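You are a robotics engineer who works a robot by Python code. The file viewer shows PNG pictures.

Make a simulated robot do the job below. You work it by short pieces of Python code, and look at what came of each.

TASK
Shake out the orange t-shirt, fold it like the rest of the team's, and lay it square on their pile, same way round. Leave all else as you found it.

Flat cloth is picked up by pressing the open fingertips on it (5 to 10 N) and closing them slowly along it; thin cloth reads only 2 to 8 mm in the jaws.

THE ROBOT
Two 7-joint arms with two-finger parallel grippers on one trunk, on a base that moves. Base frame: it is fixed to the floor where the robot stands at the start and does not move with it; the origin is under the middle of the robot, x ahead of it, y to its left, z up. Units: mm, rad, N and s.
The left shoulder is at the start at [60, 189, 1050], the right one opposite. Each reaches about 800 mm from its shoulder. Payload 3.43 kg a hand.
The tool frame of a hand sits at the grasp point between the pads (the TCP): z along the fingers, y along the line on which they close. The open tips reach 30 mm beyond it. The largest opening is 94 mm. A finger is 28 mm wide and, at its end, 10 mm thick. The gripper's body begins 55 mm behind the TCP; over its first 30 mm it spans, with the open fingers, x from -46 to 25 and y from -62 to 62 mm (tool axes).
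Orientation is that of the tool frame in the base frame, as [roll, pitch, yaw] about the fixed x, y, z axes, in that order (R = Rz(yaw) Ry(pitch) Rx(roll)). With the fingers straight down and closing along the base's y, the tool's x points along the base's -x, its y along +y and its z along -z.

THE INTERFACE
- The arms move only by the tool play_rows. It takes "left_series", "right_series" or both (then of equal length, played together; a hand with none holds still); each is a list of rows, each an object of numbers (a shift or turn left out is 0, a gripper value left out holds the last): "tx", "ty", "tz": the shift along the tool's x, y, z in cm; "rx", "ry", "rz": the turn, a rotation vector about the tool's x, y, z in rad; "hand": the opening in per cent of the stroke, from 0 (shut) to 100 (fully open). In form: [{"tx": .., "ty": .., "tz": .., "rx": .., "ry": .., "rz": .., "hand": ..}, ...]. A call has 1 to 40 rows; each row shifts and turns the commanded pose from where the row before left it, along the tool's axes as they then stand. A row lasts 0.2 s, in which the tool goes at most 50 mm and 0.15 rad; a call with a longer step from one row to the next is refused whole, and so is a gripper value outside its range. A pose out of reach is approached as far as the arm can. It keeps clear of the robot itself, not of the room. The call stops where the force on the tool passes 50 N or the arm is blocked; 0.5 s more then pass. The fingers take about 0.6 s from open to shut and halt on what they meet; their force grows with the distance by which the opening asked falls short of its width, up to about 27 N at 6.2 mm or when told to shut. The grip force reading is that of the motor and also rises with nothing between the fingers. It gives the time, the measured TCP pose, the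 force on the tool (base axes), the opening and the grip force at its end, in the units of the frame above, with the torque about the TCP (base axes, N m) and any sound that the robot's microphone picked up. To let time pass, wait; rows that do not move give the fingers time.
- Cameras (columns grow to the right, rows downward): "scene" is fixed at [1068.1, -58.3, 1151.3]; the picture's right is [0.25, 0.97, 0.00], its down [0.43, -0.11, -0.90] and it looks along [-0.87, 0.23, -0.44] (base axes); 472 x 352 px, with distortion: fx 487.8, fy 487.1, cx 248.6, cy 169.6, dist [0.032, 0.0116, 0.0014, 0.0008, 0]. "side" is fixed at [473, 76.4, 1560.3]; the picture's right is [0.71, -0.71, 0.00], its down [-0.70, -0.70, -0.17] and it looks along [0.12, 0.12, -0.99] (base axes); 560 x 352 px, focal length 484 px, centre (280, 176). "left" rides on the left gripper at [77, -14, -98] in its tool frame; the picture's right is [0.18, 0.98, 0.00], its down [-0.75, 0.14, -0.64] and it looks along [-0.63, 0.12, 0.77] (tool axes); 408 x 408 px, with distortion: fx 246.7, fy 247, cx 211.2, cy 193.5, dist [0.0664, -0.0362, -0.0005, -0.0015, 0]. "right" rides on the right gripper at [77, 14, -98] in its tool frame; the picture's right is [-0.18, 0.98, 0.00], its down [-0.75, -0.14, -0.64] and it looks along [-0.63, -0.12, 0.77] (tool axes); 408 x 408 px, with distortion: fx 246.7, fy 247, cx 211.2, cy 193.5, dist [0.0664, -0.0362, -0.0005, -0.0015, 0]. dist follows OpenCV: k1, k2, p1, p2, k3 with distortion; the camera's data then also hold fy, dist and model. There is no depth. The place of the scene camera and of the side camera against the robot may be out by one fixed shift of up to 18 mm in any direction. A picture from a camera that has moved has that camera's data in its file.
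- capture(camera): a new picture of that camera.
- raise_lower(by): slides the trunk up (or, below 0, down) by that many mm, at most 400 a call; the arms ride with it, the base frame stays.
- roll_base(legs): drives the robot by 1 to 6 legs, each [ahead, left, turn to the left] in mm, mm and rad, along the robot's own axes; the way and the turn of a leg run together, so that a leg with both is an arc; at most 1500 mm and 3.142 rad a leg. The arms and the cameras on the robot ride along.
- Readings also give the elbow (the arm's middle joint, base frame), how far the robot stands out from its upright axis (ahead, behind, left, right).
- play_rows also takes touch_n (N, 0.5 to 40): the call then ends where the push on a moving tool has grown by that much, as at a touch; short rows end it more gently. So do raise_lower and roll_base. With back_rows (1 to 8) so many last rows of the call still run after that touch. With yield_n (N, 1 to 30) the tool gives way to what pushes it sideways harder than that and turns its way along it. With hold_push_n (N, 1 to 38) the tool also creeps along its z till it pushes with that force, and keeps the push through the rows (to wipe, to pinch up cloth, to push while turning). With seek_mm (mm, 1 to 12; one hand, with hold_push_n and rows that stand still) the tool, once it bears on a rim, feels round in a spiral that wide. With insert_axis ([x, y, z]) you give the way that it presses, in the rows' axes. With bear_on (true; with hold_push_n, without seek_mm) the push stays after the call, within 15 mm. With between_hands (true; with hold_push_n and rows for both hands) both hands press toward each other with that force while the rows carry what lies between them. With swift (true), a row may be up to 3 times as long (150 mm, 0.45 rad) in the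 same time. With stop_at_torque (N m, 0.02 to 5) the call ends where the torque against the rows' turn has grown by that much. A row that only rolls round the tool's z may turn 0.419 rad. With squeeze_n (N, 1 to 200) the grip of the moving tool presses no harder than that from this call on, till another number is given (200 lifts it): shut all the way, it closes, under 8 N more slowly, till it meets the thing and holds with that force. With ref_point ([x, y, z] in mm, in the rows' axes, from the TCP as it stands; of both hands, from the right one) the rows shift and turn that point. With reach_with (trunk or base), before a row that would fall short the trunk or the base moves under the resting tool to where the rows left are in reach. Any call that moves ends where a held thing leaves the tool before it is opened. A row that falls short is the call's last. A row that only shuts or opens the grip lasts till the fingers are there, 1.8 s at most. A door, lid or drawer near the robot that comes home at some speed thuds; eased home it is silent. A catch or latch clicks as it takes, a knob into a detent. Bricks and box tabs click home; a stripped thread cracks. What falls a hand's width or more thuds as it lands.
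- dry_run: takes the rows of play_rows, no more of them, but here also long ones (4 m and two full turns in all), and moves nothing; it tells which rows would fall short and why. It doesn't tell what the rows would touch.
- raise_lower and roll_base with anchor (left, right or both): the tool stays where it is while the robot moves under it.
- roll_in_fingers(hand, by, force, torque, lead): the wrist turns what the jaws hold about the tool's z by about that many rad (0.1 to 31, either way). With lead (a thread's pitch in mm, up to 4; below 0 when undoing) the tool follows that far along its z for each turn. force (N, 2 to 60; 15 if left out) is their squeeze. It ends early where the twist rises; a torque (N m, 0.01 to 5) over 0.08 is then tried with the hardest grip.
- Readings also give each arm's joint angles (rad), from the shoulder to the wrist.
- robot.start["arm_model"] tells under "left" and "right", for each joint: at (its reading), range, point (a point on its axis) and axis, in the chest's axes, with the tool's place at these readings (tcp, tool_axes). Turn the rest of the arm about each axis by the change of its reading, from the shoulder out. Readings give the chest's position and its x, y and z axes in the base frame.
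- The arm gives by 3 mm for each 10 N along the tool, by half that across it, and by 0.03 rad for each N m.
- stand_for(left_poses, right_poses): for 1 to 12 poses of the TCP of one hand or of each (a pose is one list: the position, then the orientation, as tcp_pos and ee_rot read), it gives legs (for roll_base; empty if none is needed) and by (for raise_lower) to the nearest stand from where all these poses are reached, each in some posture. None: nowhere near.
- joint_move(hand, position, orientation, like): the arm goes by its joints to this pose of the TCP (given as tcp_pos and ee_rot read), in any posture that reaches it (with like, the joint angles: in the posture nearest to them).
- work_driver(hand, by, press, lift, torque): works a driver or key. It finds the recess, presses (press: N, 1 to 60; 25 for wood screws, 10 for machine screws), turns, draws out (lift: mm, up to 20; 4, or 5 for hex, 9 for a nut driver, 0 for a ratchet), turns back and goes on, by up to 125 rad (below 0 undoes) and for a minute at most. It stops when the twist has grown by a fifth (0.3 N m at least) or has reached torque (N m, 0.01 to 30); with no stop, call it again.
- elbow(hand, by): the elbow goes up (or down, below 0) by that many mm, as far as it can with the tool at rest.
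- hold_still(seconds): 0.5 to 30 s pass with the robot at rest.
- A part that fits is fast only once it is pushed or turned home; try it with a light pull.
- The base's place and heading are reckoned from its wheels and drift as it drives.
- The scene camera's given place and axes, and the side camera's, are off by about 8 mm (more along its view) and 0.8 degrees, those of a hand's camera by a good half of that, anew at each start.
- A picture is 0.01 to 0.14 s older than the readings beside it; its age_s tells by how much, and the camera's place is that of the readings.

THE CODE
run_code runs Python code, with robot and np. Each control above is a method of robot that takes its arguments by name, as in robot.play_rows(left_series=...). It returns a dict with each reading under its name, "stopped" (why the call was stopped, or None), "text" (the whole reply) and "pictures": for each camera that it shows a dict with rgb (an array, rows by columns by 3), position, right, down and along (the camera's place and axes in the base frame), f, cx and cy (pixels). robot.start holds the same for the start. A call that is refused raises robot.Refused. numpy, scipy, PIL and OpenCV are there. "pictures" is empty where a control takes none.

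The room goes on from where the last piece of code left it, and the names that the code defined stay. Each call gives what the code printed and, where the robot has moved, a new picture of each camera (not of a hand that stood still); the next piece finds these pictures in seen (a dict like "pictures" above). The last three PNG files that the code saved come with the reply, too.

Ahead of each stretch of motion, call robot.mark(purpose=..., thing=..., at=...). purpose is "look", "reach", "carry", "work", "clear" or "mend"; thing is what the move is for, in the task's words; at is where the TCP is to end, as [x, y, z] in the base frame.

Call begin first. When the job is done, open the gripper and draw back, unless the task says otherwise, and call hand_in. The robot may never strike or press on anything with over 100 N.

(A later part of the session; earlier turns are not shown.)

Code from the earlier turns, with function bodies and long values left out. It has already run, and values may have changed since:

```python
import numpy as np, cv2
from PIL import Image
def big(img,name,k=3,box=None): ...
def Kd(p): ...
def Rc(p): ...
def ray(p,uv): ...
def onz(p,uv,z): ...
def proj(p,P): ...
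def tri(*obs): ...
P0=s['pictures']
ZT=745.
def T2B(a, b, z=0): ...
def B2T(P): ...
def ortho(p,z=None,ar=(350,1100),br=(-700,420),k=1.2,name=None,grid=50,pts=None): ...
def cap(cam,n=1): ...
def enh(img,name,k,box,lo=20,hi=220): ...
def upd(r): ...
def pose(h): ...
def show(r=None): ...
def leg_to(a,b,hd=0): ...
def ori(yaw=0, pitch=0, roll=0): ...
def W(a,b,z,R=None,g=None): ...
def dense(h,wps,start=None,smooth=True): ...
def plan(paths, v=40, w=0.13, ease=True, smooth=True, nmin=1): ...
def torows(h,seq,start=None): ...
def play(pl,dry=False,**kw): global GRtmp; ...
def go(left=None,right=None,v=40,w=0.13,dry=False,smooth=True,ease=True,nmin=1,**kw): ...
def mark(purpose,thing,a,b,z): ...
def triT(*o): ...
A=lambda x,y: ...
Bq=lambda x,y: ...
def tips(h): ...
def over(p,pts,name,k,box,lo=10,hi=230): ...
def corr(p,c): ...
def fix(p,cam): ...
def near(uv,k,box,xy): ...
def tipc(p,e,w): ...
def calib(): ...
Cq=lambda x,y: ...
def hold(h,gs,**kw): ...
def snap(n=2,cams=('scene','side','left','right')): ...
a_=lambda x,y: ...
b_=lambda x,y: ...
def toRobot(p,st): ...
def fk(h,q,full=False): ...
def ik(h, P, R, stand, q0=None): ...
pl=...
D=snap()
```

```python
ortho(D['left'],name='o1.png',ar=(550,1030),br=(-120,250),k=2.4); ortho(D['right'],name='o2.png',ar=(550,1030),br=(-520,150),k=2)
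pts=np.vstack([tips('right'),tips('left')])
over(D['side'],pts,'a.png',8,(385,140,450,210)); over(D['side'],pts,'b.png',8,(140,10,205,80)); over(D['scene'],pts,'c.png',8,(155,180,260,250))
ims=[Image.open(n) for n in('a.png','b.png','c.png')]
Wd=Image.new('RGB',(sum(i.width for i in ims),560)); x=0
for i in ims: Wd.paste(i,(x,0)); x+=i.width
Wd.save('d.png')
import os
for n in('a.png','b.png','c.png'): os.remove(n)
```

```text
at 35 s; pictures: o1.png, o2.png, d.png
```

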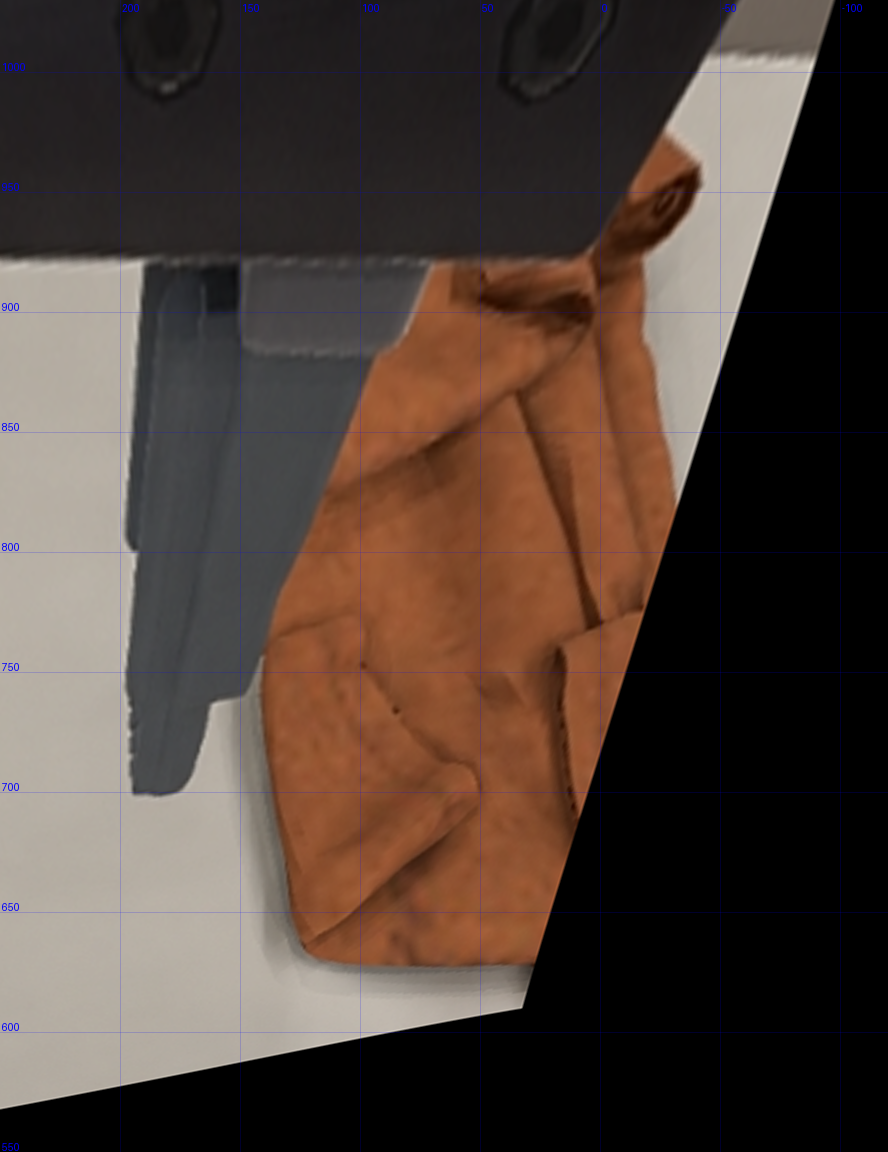

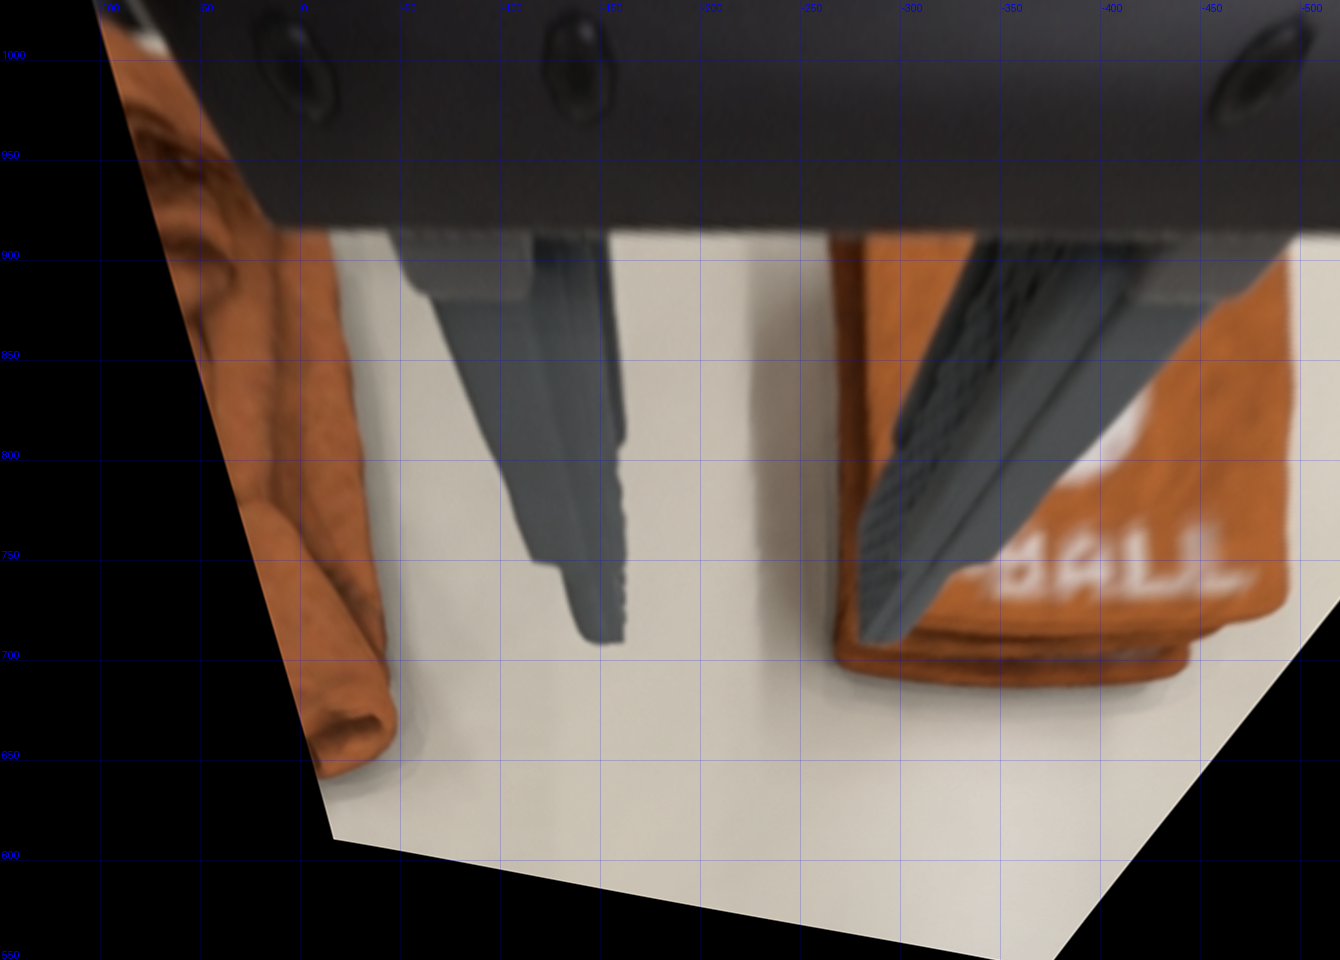

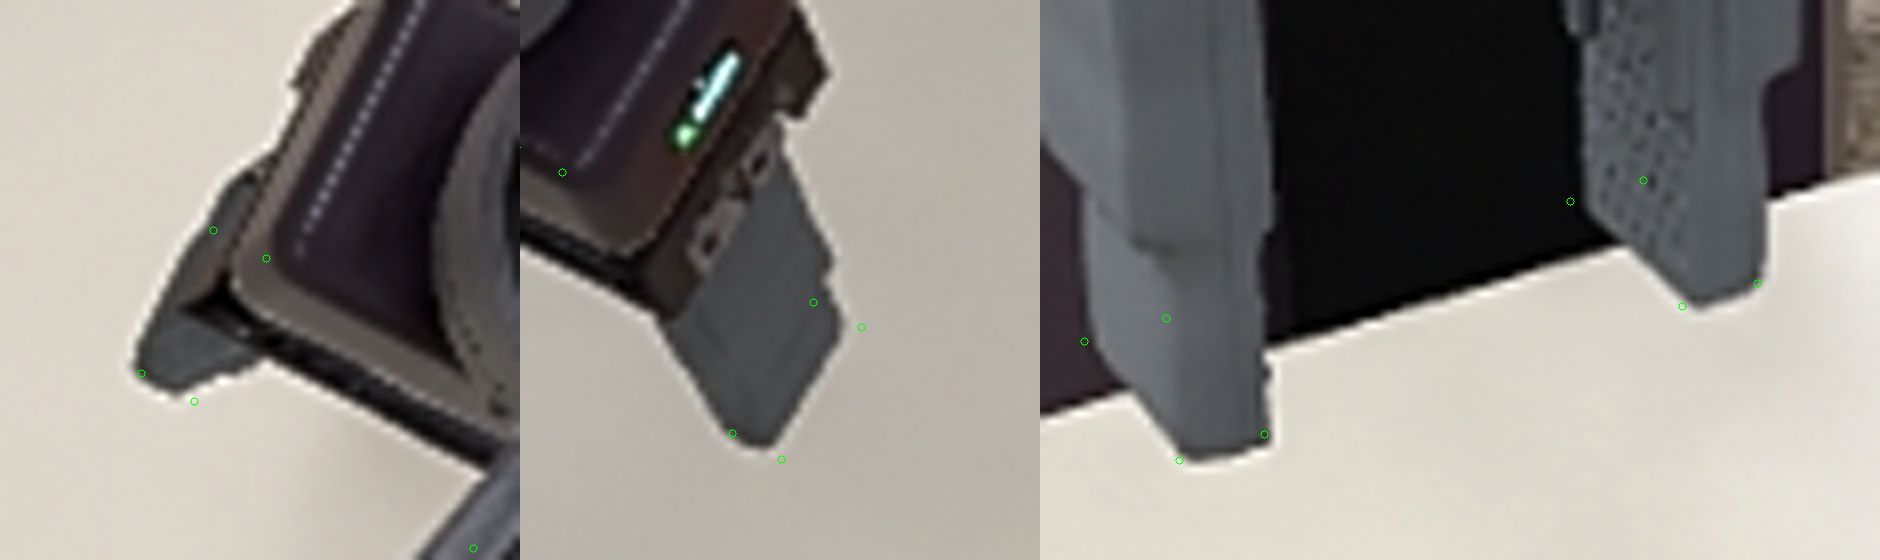

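```python
def U(a,b,z=None): return T2B(a,b,ZT if z is None else z)
def px(p,a,b,z=None): return proj(p,U(a,b,z))[0]
sB=lambda x,y:(300+x/6-.5,200+y/6-.5)
print('L cuff top',triT((D['side'],px(D['side'],692,63)),(D['left'],px(D['left'],703,51))),triT((D['side'],px(D['side'],692,63)),(D['scene'],sB(718,462))))
print('L cuff under',triT((D['side'],px(D['side'],770,111)),(D['left'],px(D['left'],776,102))))
print('L shoulder',triT((D['side'],px(D['side'],636,123)),(D['left'],px(D['left'],635,123))),triT((D['side'],px(D['side'],636,123)),(D['scene'],sB(735,285))))
print('R cuff under',triT((D['side'],px(D['side'],753,39)),(D['left'],px(D['left'],761,19))),triT((D['side'],px(D['side'],753,39)),(D['scene'],sB(855,612))))
print('R cuff top',triT((D['side'],px(D['side'],650,15)),(D['scene'],sB(370,395))))
print('R armpit',triT((D['side'],px(D['side'],767,3)),(D['scene'],sB(780,745))))
print('R shoulder',triT((D['side'],px(D['side'],658,-54)),(D['scene'],sB(170,525))),triT((D['side'],px(D['side'],658,-54)),(D['right'],px(D['right'],664,-46))))
print('collar',triT((D['side'],px(D['side'],614,17)),(D['scene'],sB(298,380))))
print('pile top corner',triT((D['right'],px(D['right'],728,-492)),(fix(P0['side'],'side'),px(D['side'],706,-462))))
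enh(D['left']['rgb'],'a.png',5,(0,0,200,260),lo=10,hi=180)
```

```text
L cuff top (array([690.3,  61.1, 763.1]), [3.4, 3.4]) (array([686.4,  59.4, 762.5]), [1.0, 1.0])
L cuff under (array([764.6, 107.8, 759.8]), [0.2, 0.2])
L shoulder (array([635.6, 122.9, 744.9]), [0.5, 0.5]) (array([634.8, 121.6, 752.6]), [0.5, 0.5])
R cuff under (array([744.2,  35.7, 769.1]), [0.2, 0.2]) (array([740.5,  33.4, 776. ]), [2.0, 2.0])
R cuff top (array([642.3,   9.7, 769. ]), [3.5, 3.5])
R armpit (array([754.9,  -1.2, 772.5]), [2.4, 2.4])
R shoulder (array([652.3, -54.6, 768.3]), [0.2, 0.2]) (array([655.8, -54.7, 762.9]), [2.0, 2.0])
collar (array([612.2,  15.4, 751. ]), [1.2, 1.2])
pile top corner (array([ 692.6, -433.1,  801.1]), [3.6, 3.6])
at 35 s; pictures: a.png
```

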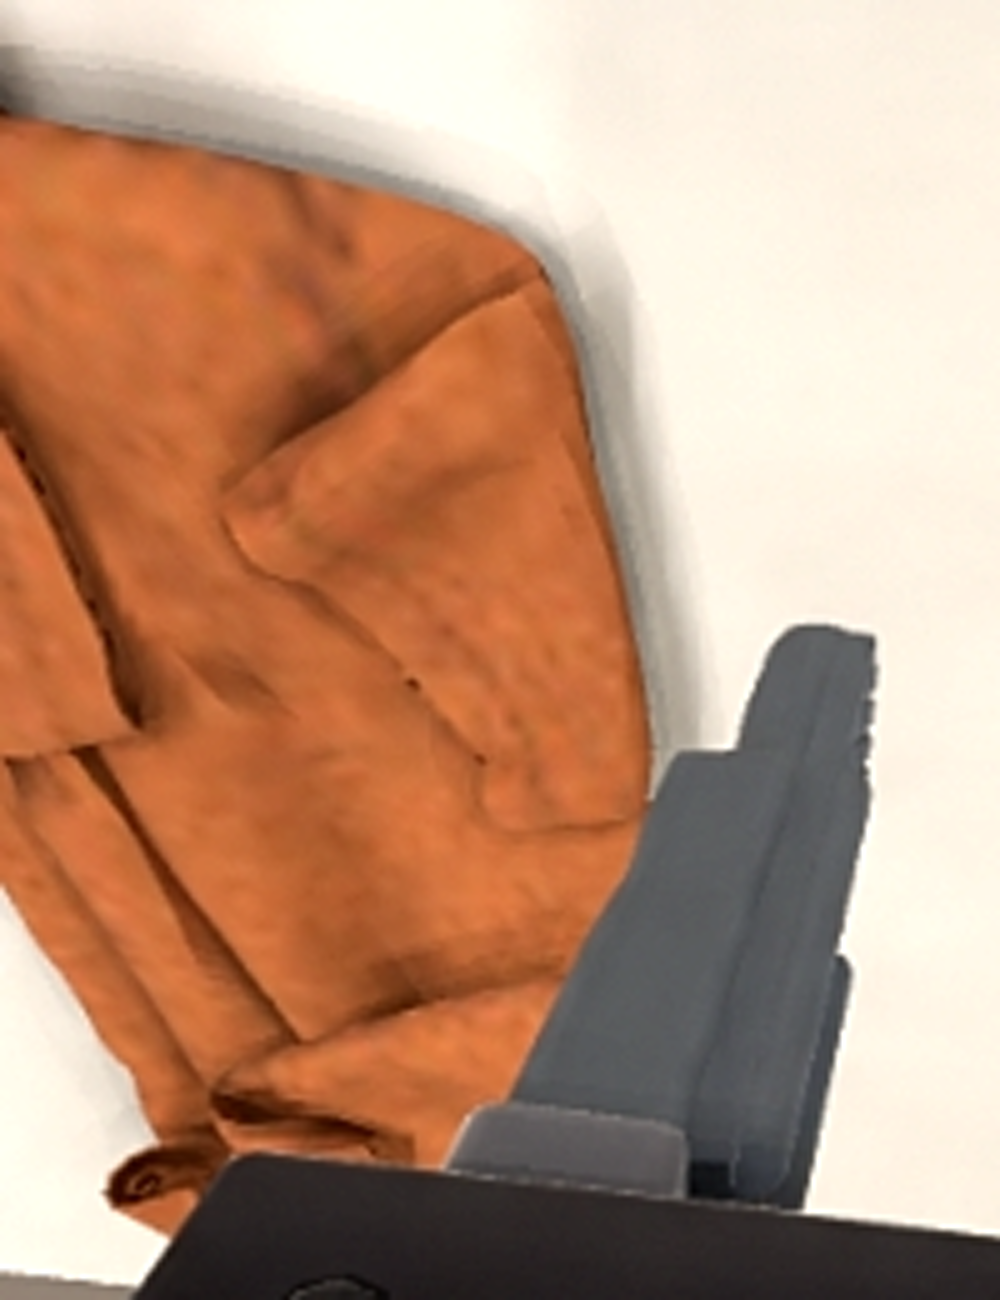

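```python
ZT=743.
mark('reach','left sleeve of the t-shirt',681,74,782)
Rl=ori(-46,0)
go(left=[W(675,95,850,ori(-40,0),40),W(681,74,800,Rl,40)],v=36); show()
D=snap(2,('left','scene'))
p,R=pose('left'); pts=np.vstack([tips('left')+[0,0,-(p[2]-30-755)]])
over(D['left'],pts,'a.png',4,(80,20,340,250),hi=190); over(D['scene'],pts,'b.png',6,(330,190,472,330))
```

```text
left ends 4.3 mm from aim
left T [679.8  76.2 803.5] z [-0.  0. -1.] x [-0.69  0.72  0.  ] w 37.8 g 0.1 F [0.7, 0.1, 0.5] q [-0.379, 1.396, 0.351, 1.361, -0.003, 0.037, -0.429]
right T [ 642.  -204.9  931. ] z [-0.  0. -1.] x [-1. -0.  0.] w 52.2 g 0.0 F [0.3, -0.3, 0.8] q [0.11, 0.642, 0.922, 1.58, -0.969, -0.003, 0.864]
t 37.9 stopped None base [287.5  14. ] 0.4 chest [278.9, 96.2, 1312.6]
at 38 s; pictures: scene, left, side, a.png, b.png
```

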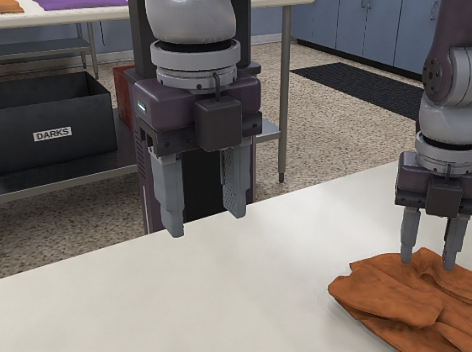

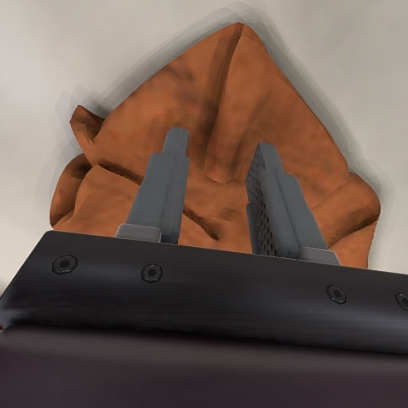

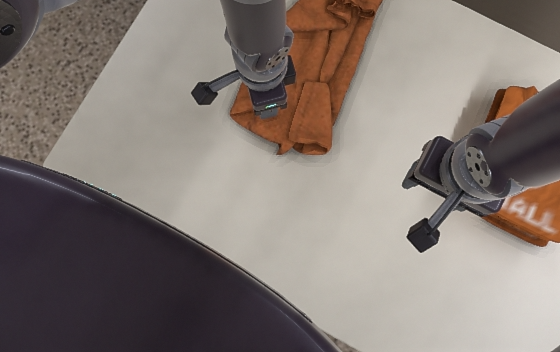

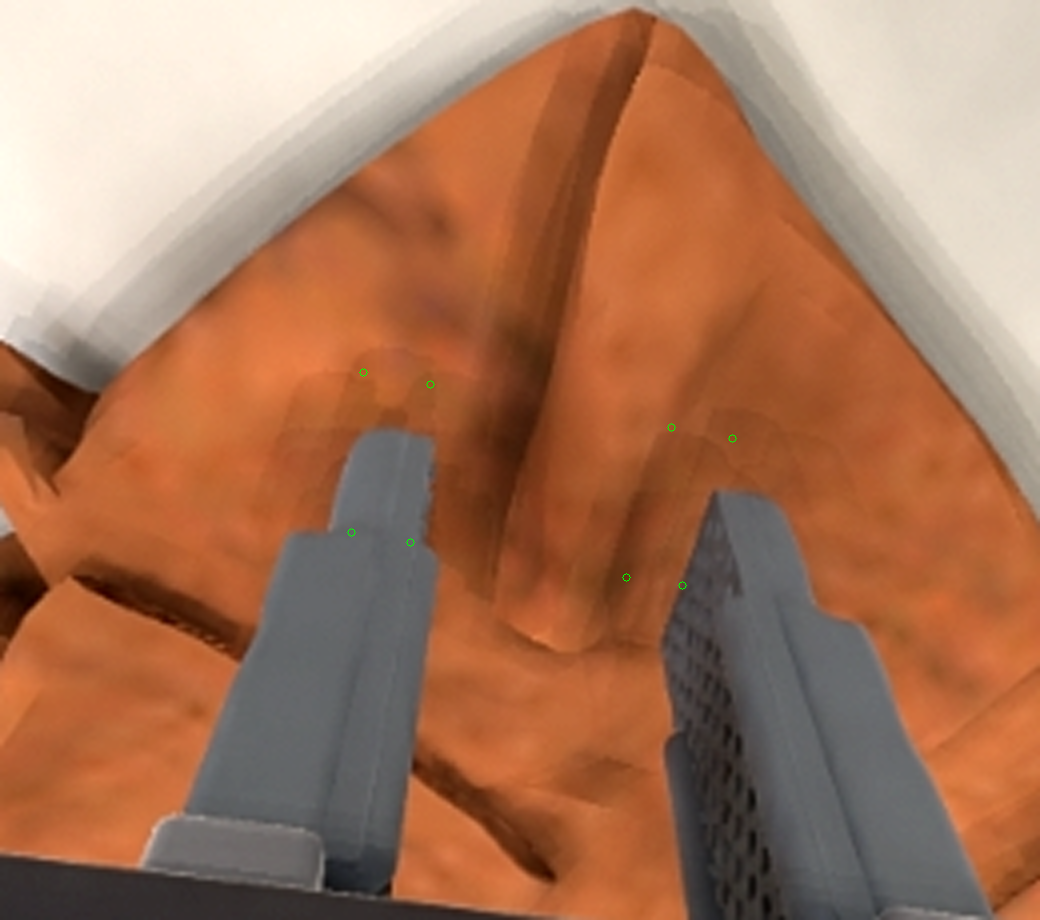

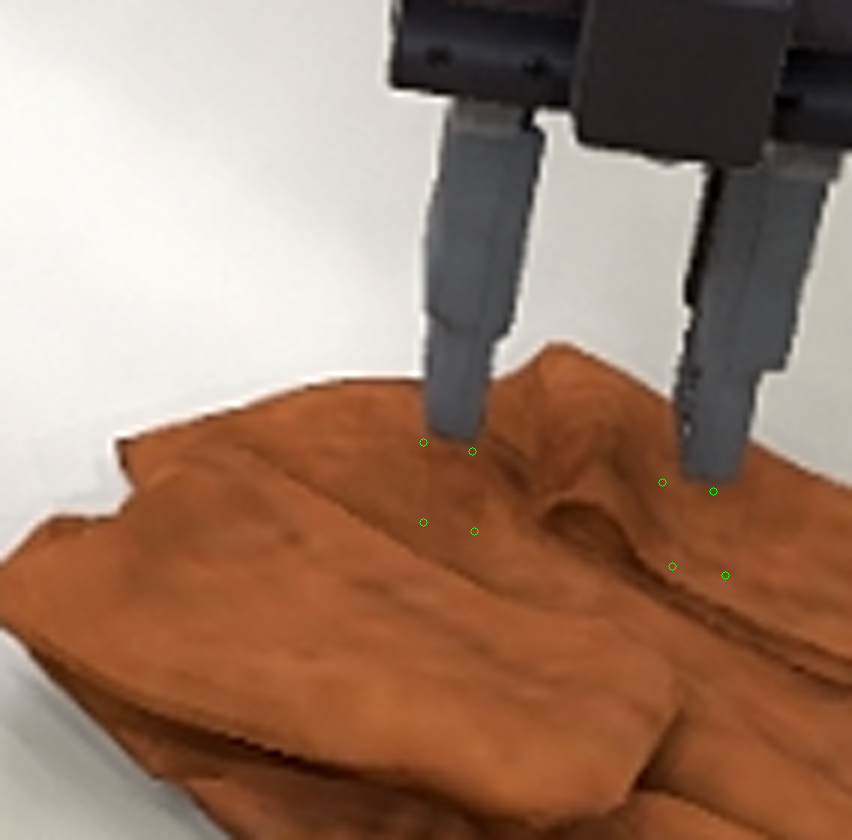

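```python
go(left=[W(683,75,783,Rl,36)],v=12)
hold('left',[24,12,0,0]); show()
mark('work','left sleeve of the t-shirt',668,200,800)
go(left=[W(678,92,815,ori(-30,0)),W(672,130,835,ori(0,0))],v=25); show()
D=snap(2,('left','scene','side'))
enh(D['scene']['rgb'],'b.png',6,(310,170,472,340))
```

```text
left T [683.   73.1 783.7] z [ 0.    0.01 -1.  ] x [-0.69  0.72  0.  ] w 3.1 g 6.6 F [-0.3, 0.0, -0.7] q [-0.382, 1.47, 0.346, 1.264, -0.112, 0.065, -0.318]
right T [ 642.  -204.8  931. ] z [-0.  0. -1.] x [-1. -0.  0.] w 52.2 g 0.0 F [-0.2, -0.2, 0.7] q [0.11, 0.642, 0.922, 1.58, -0.969, -0.003, 0.864]
t 50.0 stopped None base [287.5  14. ] 0.4 chest [278.9, 96.2, 1312.6]
left T [672.6 128.  834.4] z [ 0. -0. -1.] x [-1.  0. -0.] w 3.1 g 6.5 F [0.4, 0.7, -0.9] q [-0.234, 1.119, 0.693, 1.318, 0.358, 0.005, -0.134]
right T [ 642.1 -204.6  931. ] z [-0.  0. -1.] x [-1. -0.  0.] w 52.2 g 0.0 F [0.2, 0.9, -0.7] q [0.11, 0.642, 0.922, 1.58, -0.969, -0.003, 0.864]
t 52.0 stopped None base [287.6  14. ] 0.4 chest [278.7, 96.6, 1312.6]
at 52 s; pictures: scene, left, side, b.png
```

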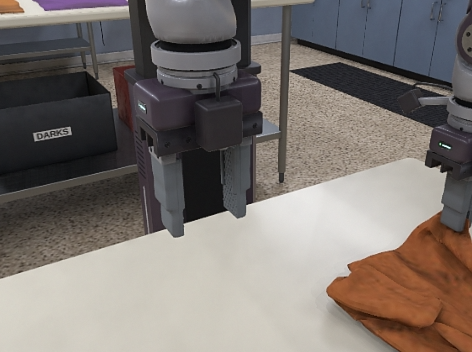

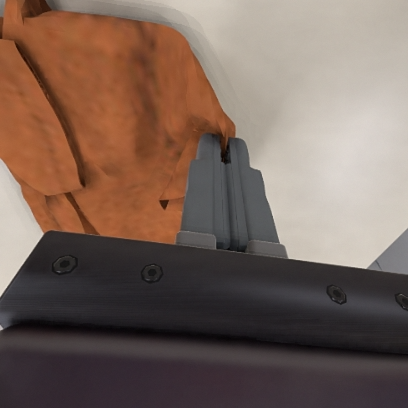

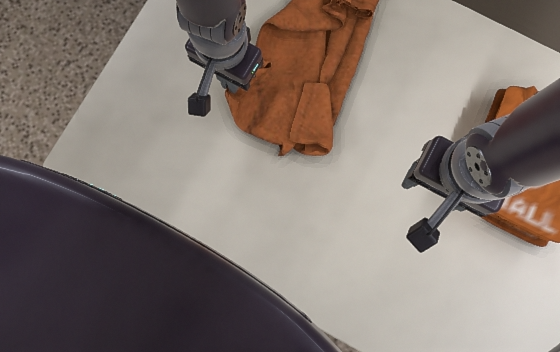

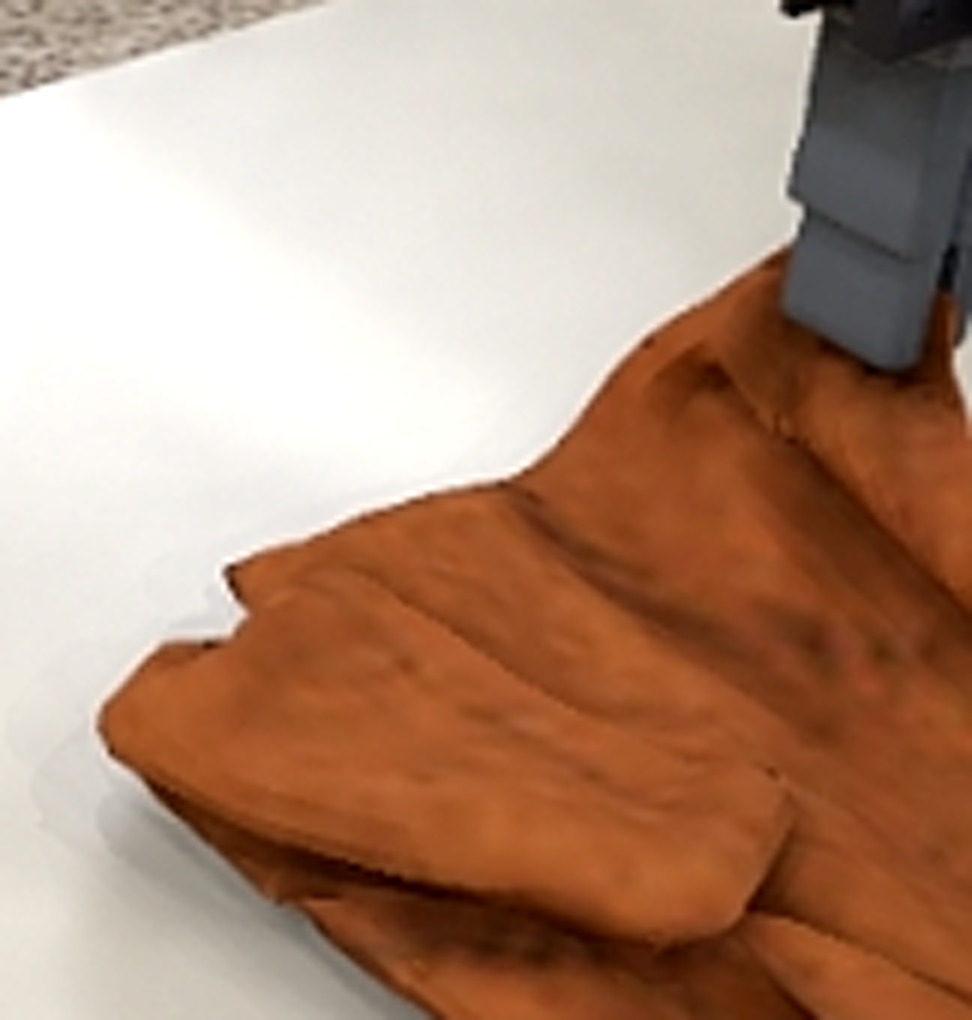

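```python
go(left=[W(662,175,825,ori(30,0)),W(652,210,795,ori(52,0))],right=[W(650,-180,915,ori(0,0,-5),50),W(660,-150,900,ori(0,0,-10),45)],v=25); show()
D=snap(2)
ortho(D['side'],name='o1.png',ar=(550,950),br=(-150,300),k=2.6); enh(D['scene']['rgb'],'b.png',6,(310,170,472,340))
```

```text
left ends 4.5 mm from aim
left T [648.9 213.3 794.7] z [-0.01 -0.   -1.  ] x [-0.61 -0.79  0.  ] w 3.1 g 6.2 F [0.5, 0.3, -0.1] q [0.024, 1.133, 0.953, 1.056, 0.679, 0.003, 0.204]
right T [ 660.1 -148.   899. ] z [-0.   -0.17 -0.99] x [-1.    0.01  0.  ] w 43.2 g 0.0 F [0.1, -0.5, 0.9] q [-0.194, 0.681, 1.121, 1.229, -0.853, 0.222, 1.051]
t 54.4 stopped None base [287.5  14. ] 0.4 chest [278.1, 97.0, 1312.7]
at 54 s; pictures: scene, right, left, side, o1.png, b.png
```

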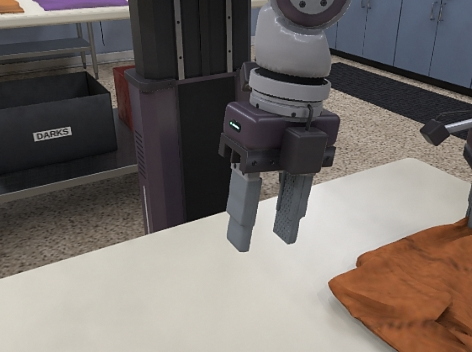

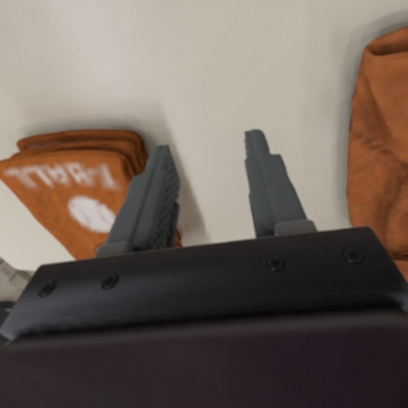

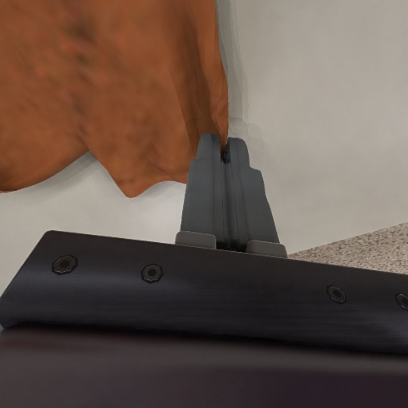

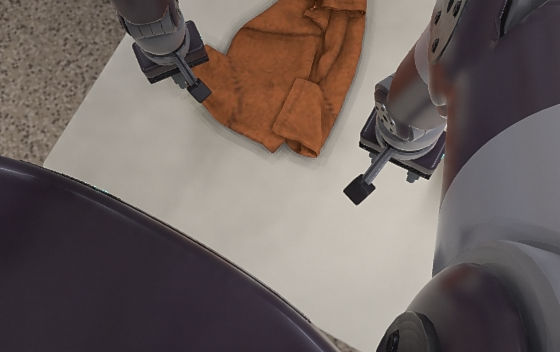

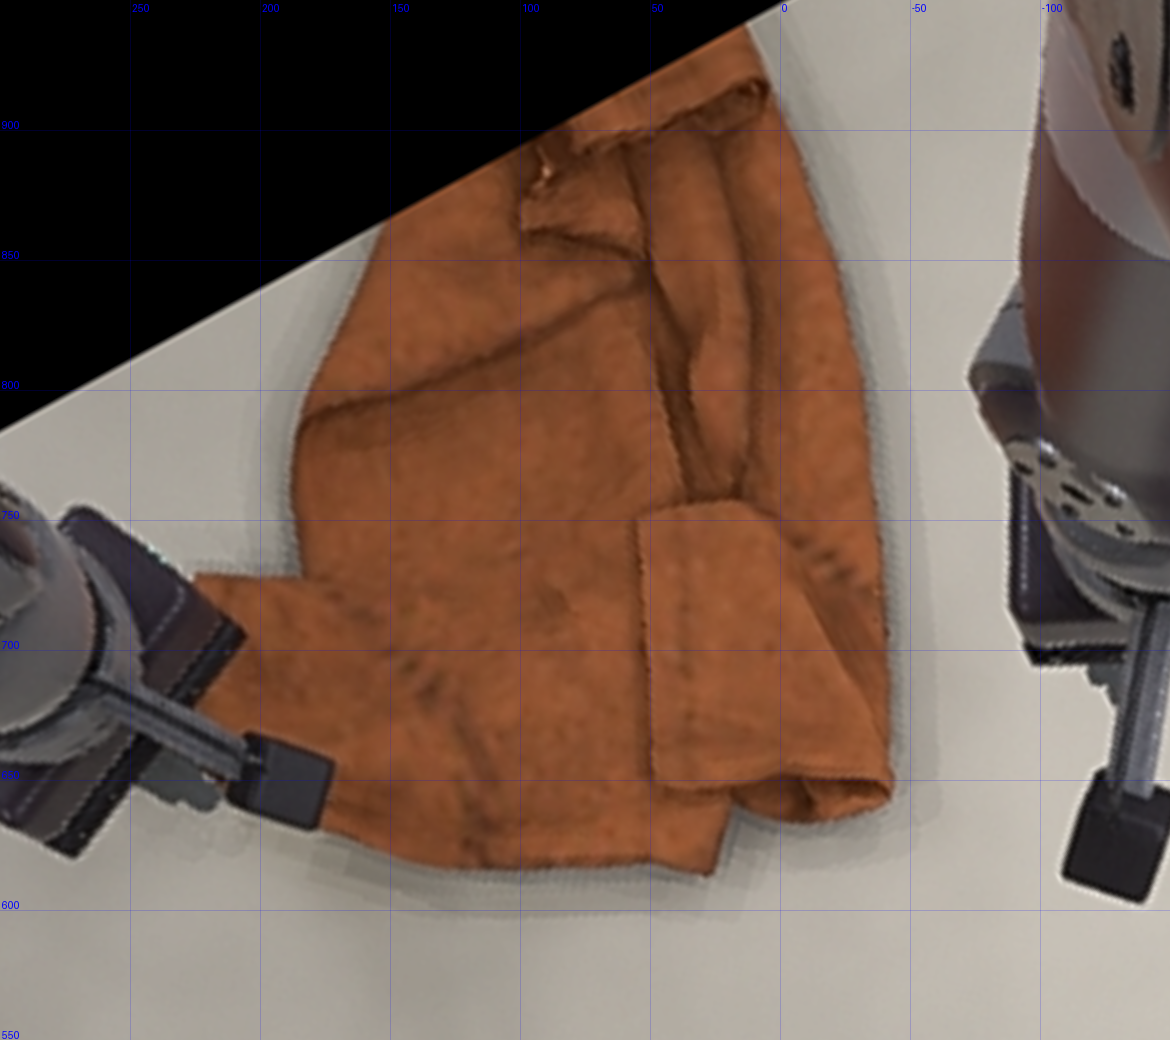

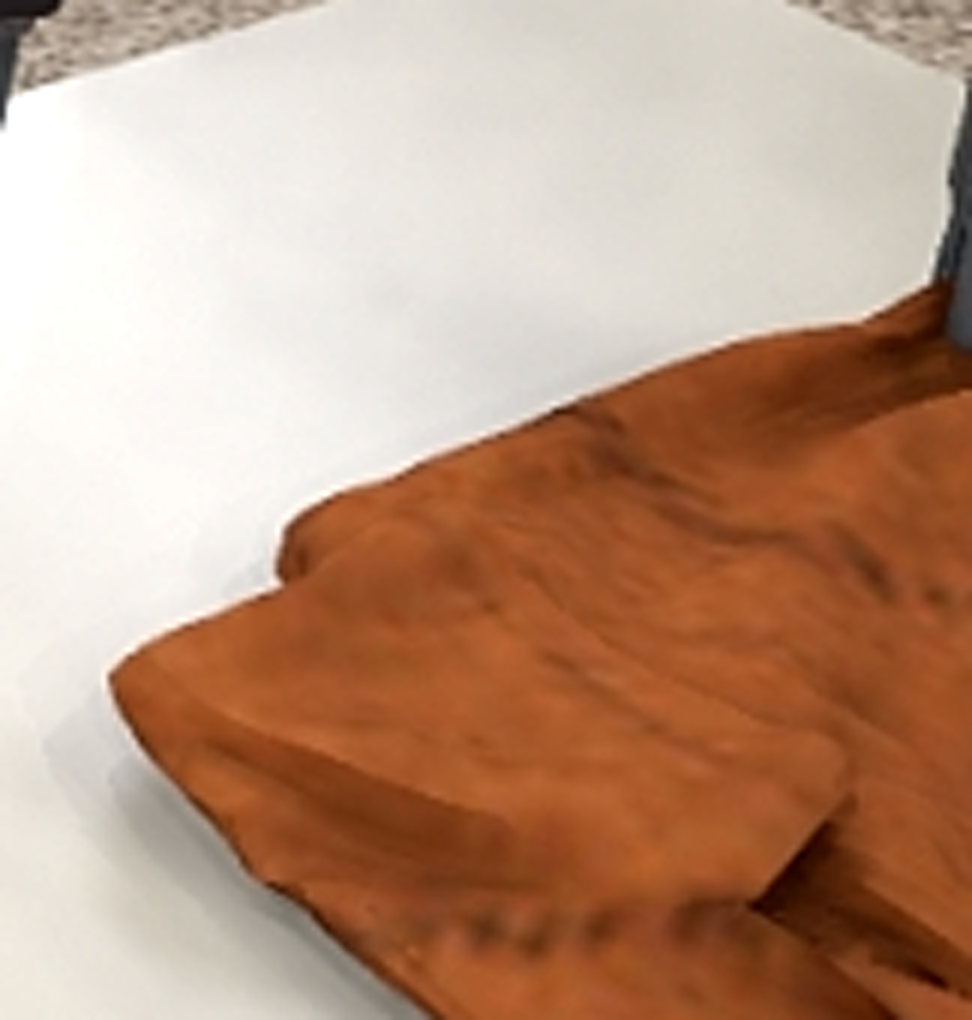

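```python
mark('reach','right sleeve of the t-shirt',653,25,787)
Rr=ori(80,0)
pl=plan({'right':[W(655,-30,870,ori(55,0),45),W(653,25,815,Rr,45)]},v=36)
r=play(pl); show()
D=snap(2,('right','scene'))
p,R=pose('right'); pts=np.vstack([tips('right')+[0,0,-(p[2]-30-760)]])
over(D['right'],pts,'a.png',4,(80,20,340,250),hi=200); over(D['scene'],pts,'b.png',6,(310,190,472,330))
```

```text
right ends 4.6 mm from aim
left T [649.4 213.4 794.8] z [-0.01 -0.   -1.  ] x [-0.61 -0.79  0.01] w 3.1 g 6.3 F [1.2, 0.4, 0.0] q [0.023, 1.133, 0.951, 1.059, 0.679, 0.003, 0.204]
right T [649.5  22.  815.3] z [ 0.   -0.01 -1.  ] x [-0.17 -0.99  0.01] w 43.2 g 0.0 F [-0.3, 0.2, 0.0] q [-0.586, 1.506, 0.051, 1.578, -1.122, 0.01, 0.314]
t 58.2 stopped None base [287.5  14. ] 0.4 chest [278.8, 98.5, 1313.9]
at 58 s; pictures: scene, right, side, a.png, b.png
```

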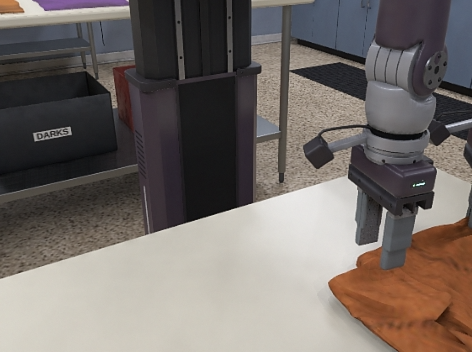

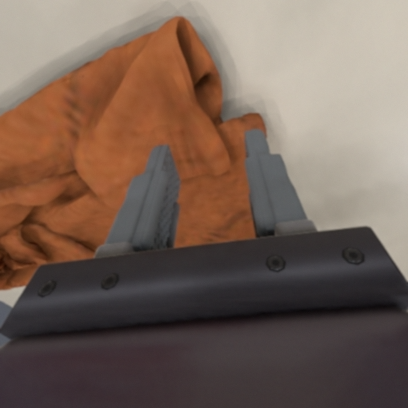

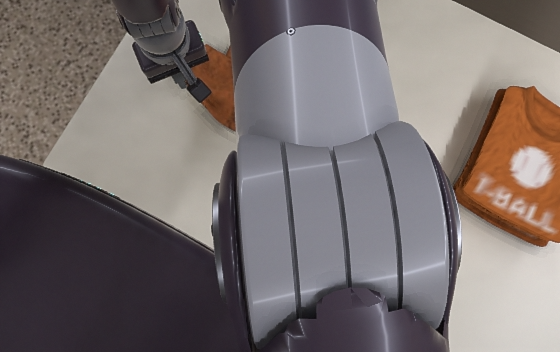

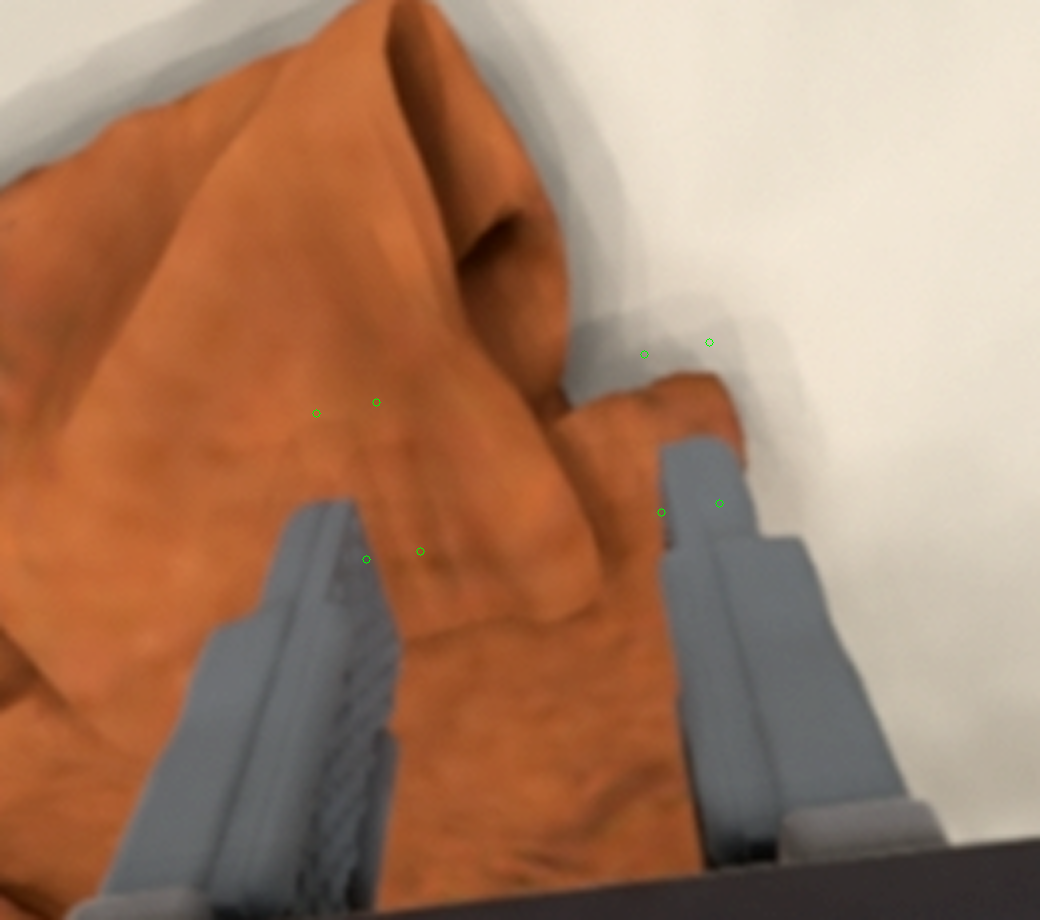

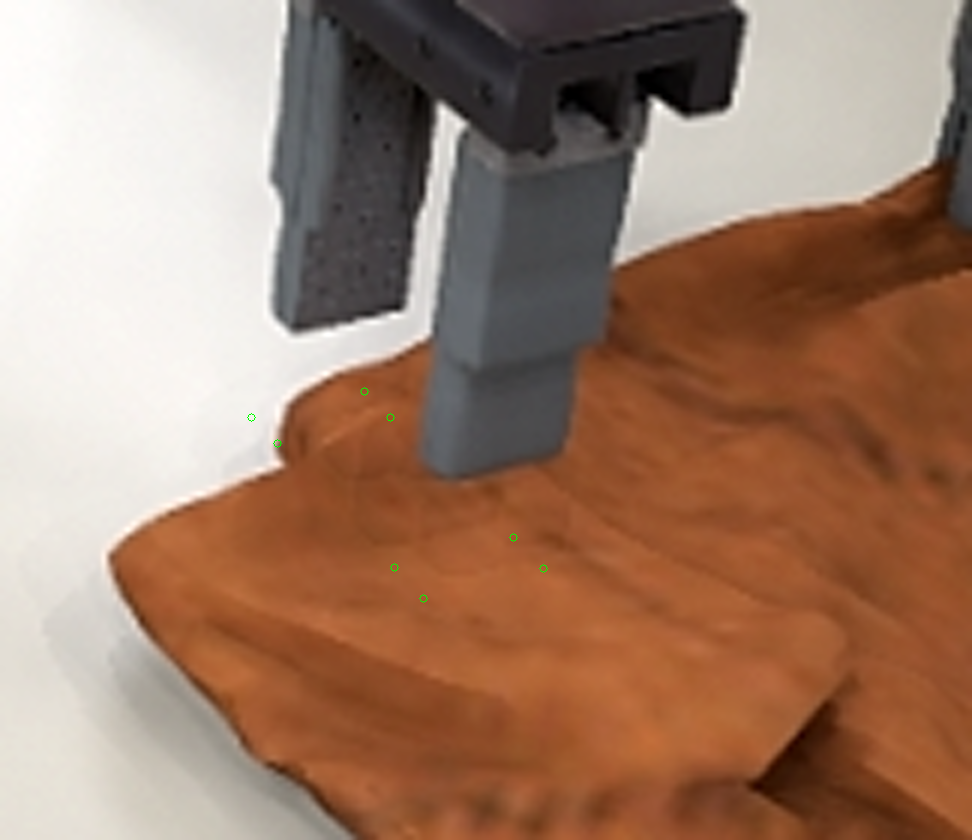

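```python
go(right=[W(651,27,788,Rr,42)],v=12)
hold('right',[28,14,0,0]); show()
mark('work','right sleeve of the t-shirt',650,-190,795)
go(right=[W(655,5,825,ori(60,0)),W(660,-45,850,ori(20,0))],v=25); show()
D=snap(2,('right','scene'))
enh(D['scene']['rgb'],'b.png',5,(270,150,472,340))
```

```text
left T [649.3 213.5 794.8] z [-0.01 -0.   -1.  ] x [-0.61 -0.79  0.01] w 3.1 g 6.3 F [-0.2, 0.3, -0.1] q [0.023, 1.045, 0.977, 1.121, 0.677, 0.003, 0.206]
right T [651.7  28.7 787.8] z [ 0.01  0.01 -1.  ] x [-0.18 -0.98 -0.01] w 4.6 g 4.1 F [0.1, -0.7, -0.6] q [-0.588, 1.662, -0.211, 1.682, -1.157, -0.003, 0.358]
t 67.2 stopped None base [287.5  14. ] 0.4 chest [277.9, 97.4, 1293.5]
left T [649.3 213.2 794.9] z [-0.01 -0.   -1.  ] x [-0.61 -0.79  0.  ] w 3.0 g 6.1 F [0.1, -0.4, 0.1] q [0.023, 1.045, 0.977, 1.121, 0.677, 0.003, 0.206]
right T [663.6 -44.  849.6] z [-0.01 -0.   -1.  ] x [-0.94 -0.34  0.01] w 2.4 g 27.0 F [0.0, -0.7, -0.5] q [-0.389, 1.155, 0.387, 1.611, -0.597, -0.003, 0.642]
t 69.7 stopped None base [287.5  14. ] 0.4 chest [278.0, 97.1, 1293.5]
at 70 s; pictures: scene, right, side, b.png
```

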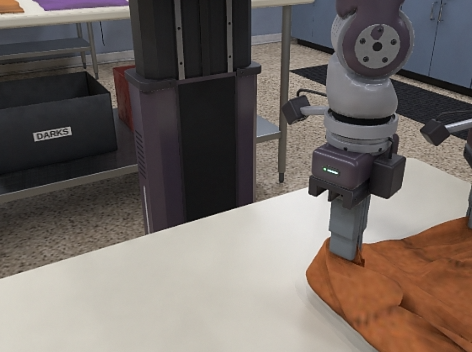

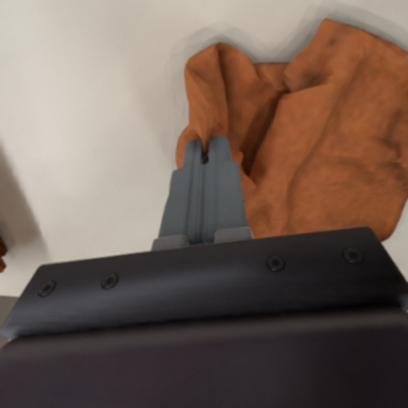

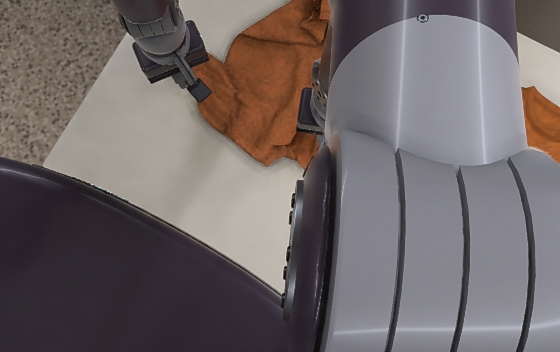

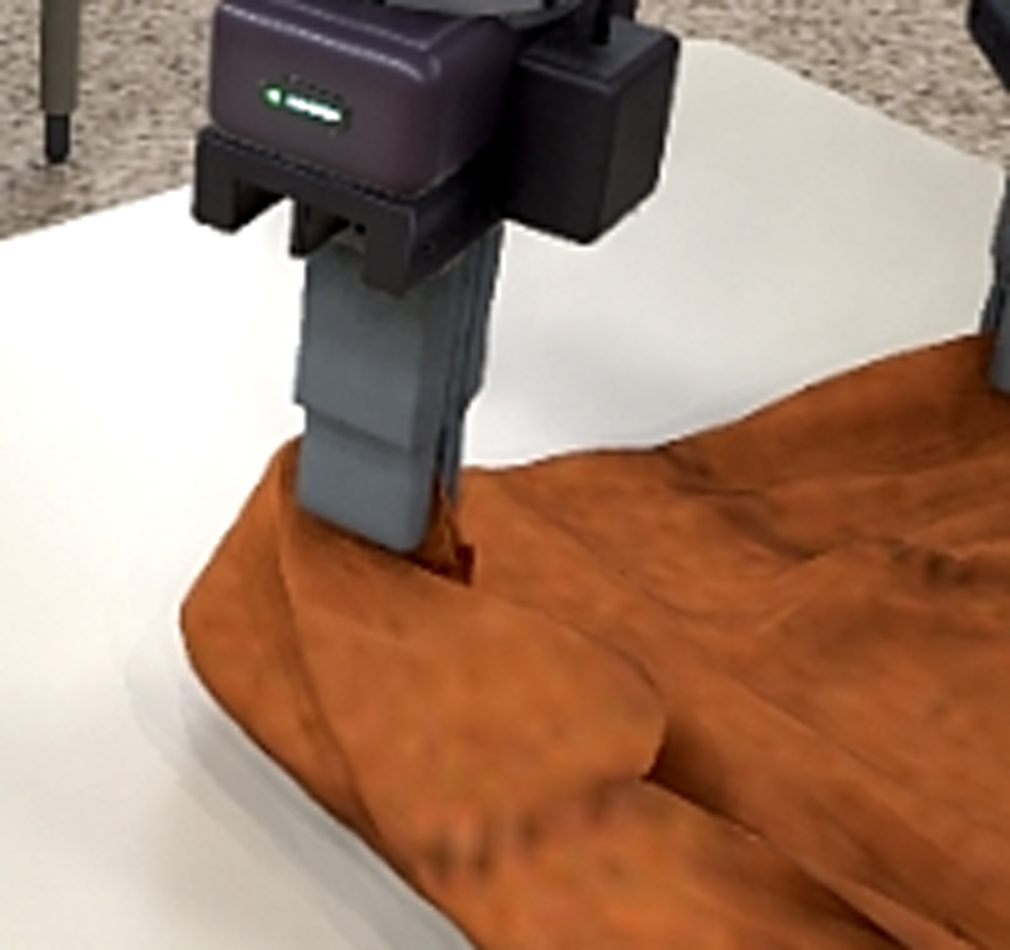

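```python
go(right=[W(655,-115,838,ori(-20,0)),W(645,-175,800,ori(-52,0))],v=25); show()
D=snap(2)
ortho(D['side'],name='o1.png',ar=(520,950),br=(-250,300),k=2.2); enh(D['scene']['rgb'],'b.png',4.5,(200,150,472,352))
```

```text
left T [649.3 212.8 794.9] z [-0.01 -0.   -1.  ] x [-0.61 -0.79  0.  ] w 3.0 g 6.1 F [0.2, 0.5, -0.4] q [0.023, 1.045, 0.976, 1.122, 0.677, 0.003, 0.206]
right T [ 645.5 -174.   798.9] z [ 0.  0. -1.] x [-0.62  0.79 -0.  ] w 2.4 g 27.0 F [-0.4, 0.1, -0.7] q [0.007, 0.99, 1.063, 1.098, -0.103, -0.014, 1.007]
t 73.2 stopped None base [287.5  14. ] 0.4 chest [278.2, 96.8, 1292.8]
at 73 s; pictures: scene, right, side, o1.png, b.png
```

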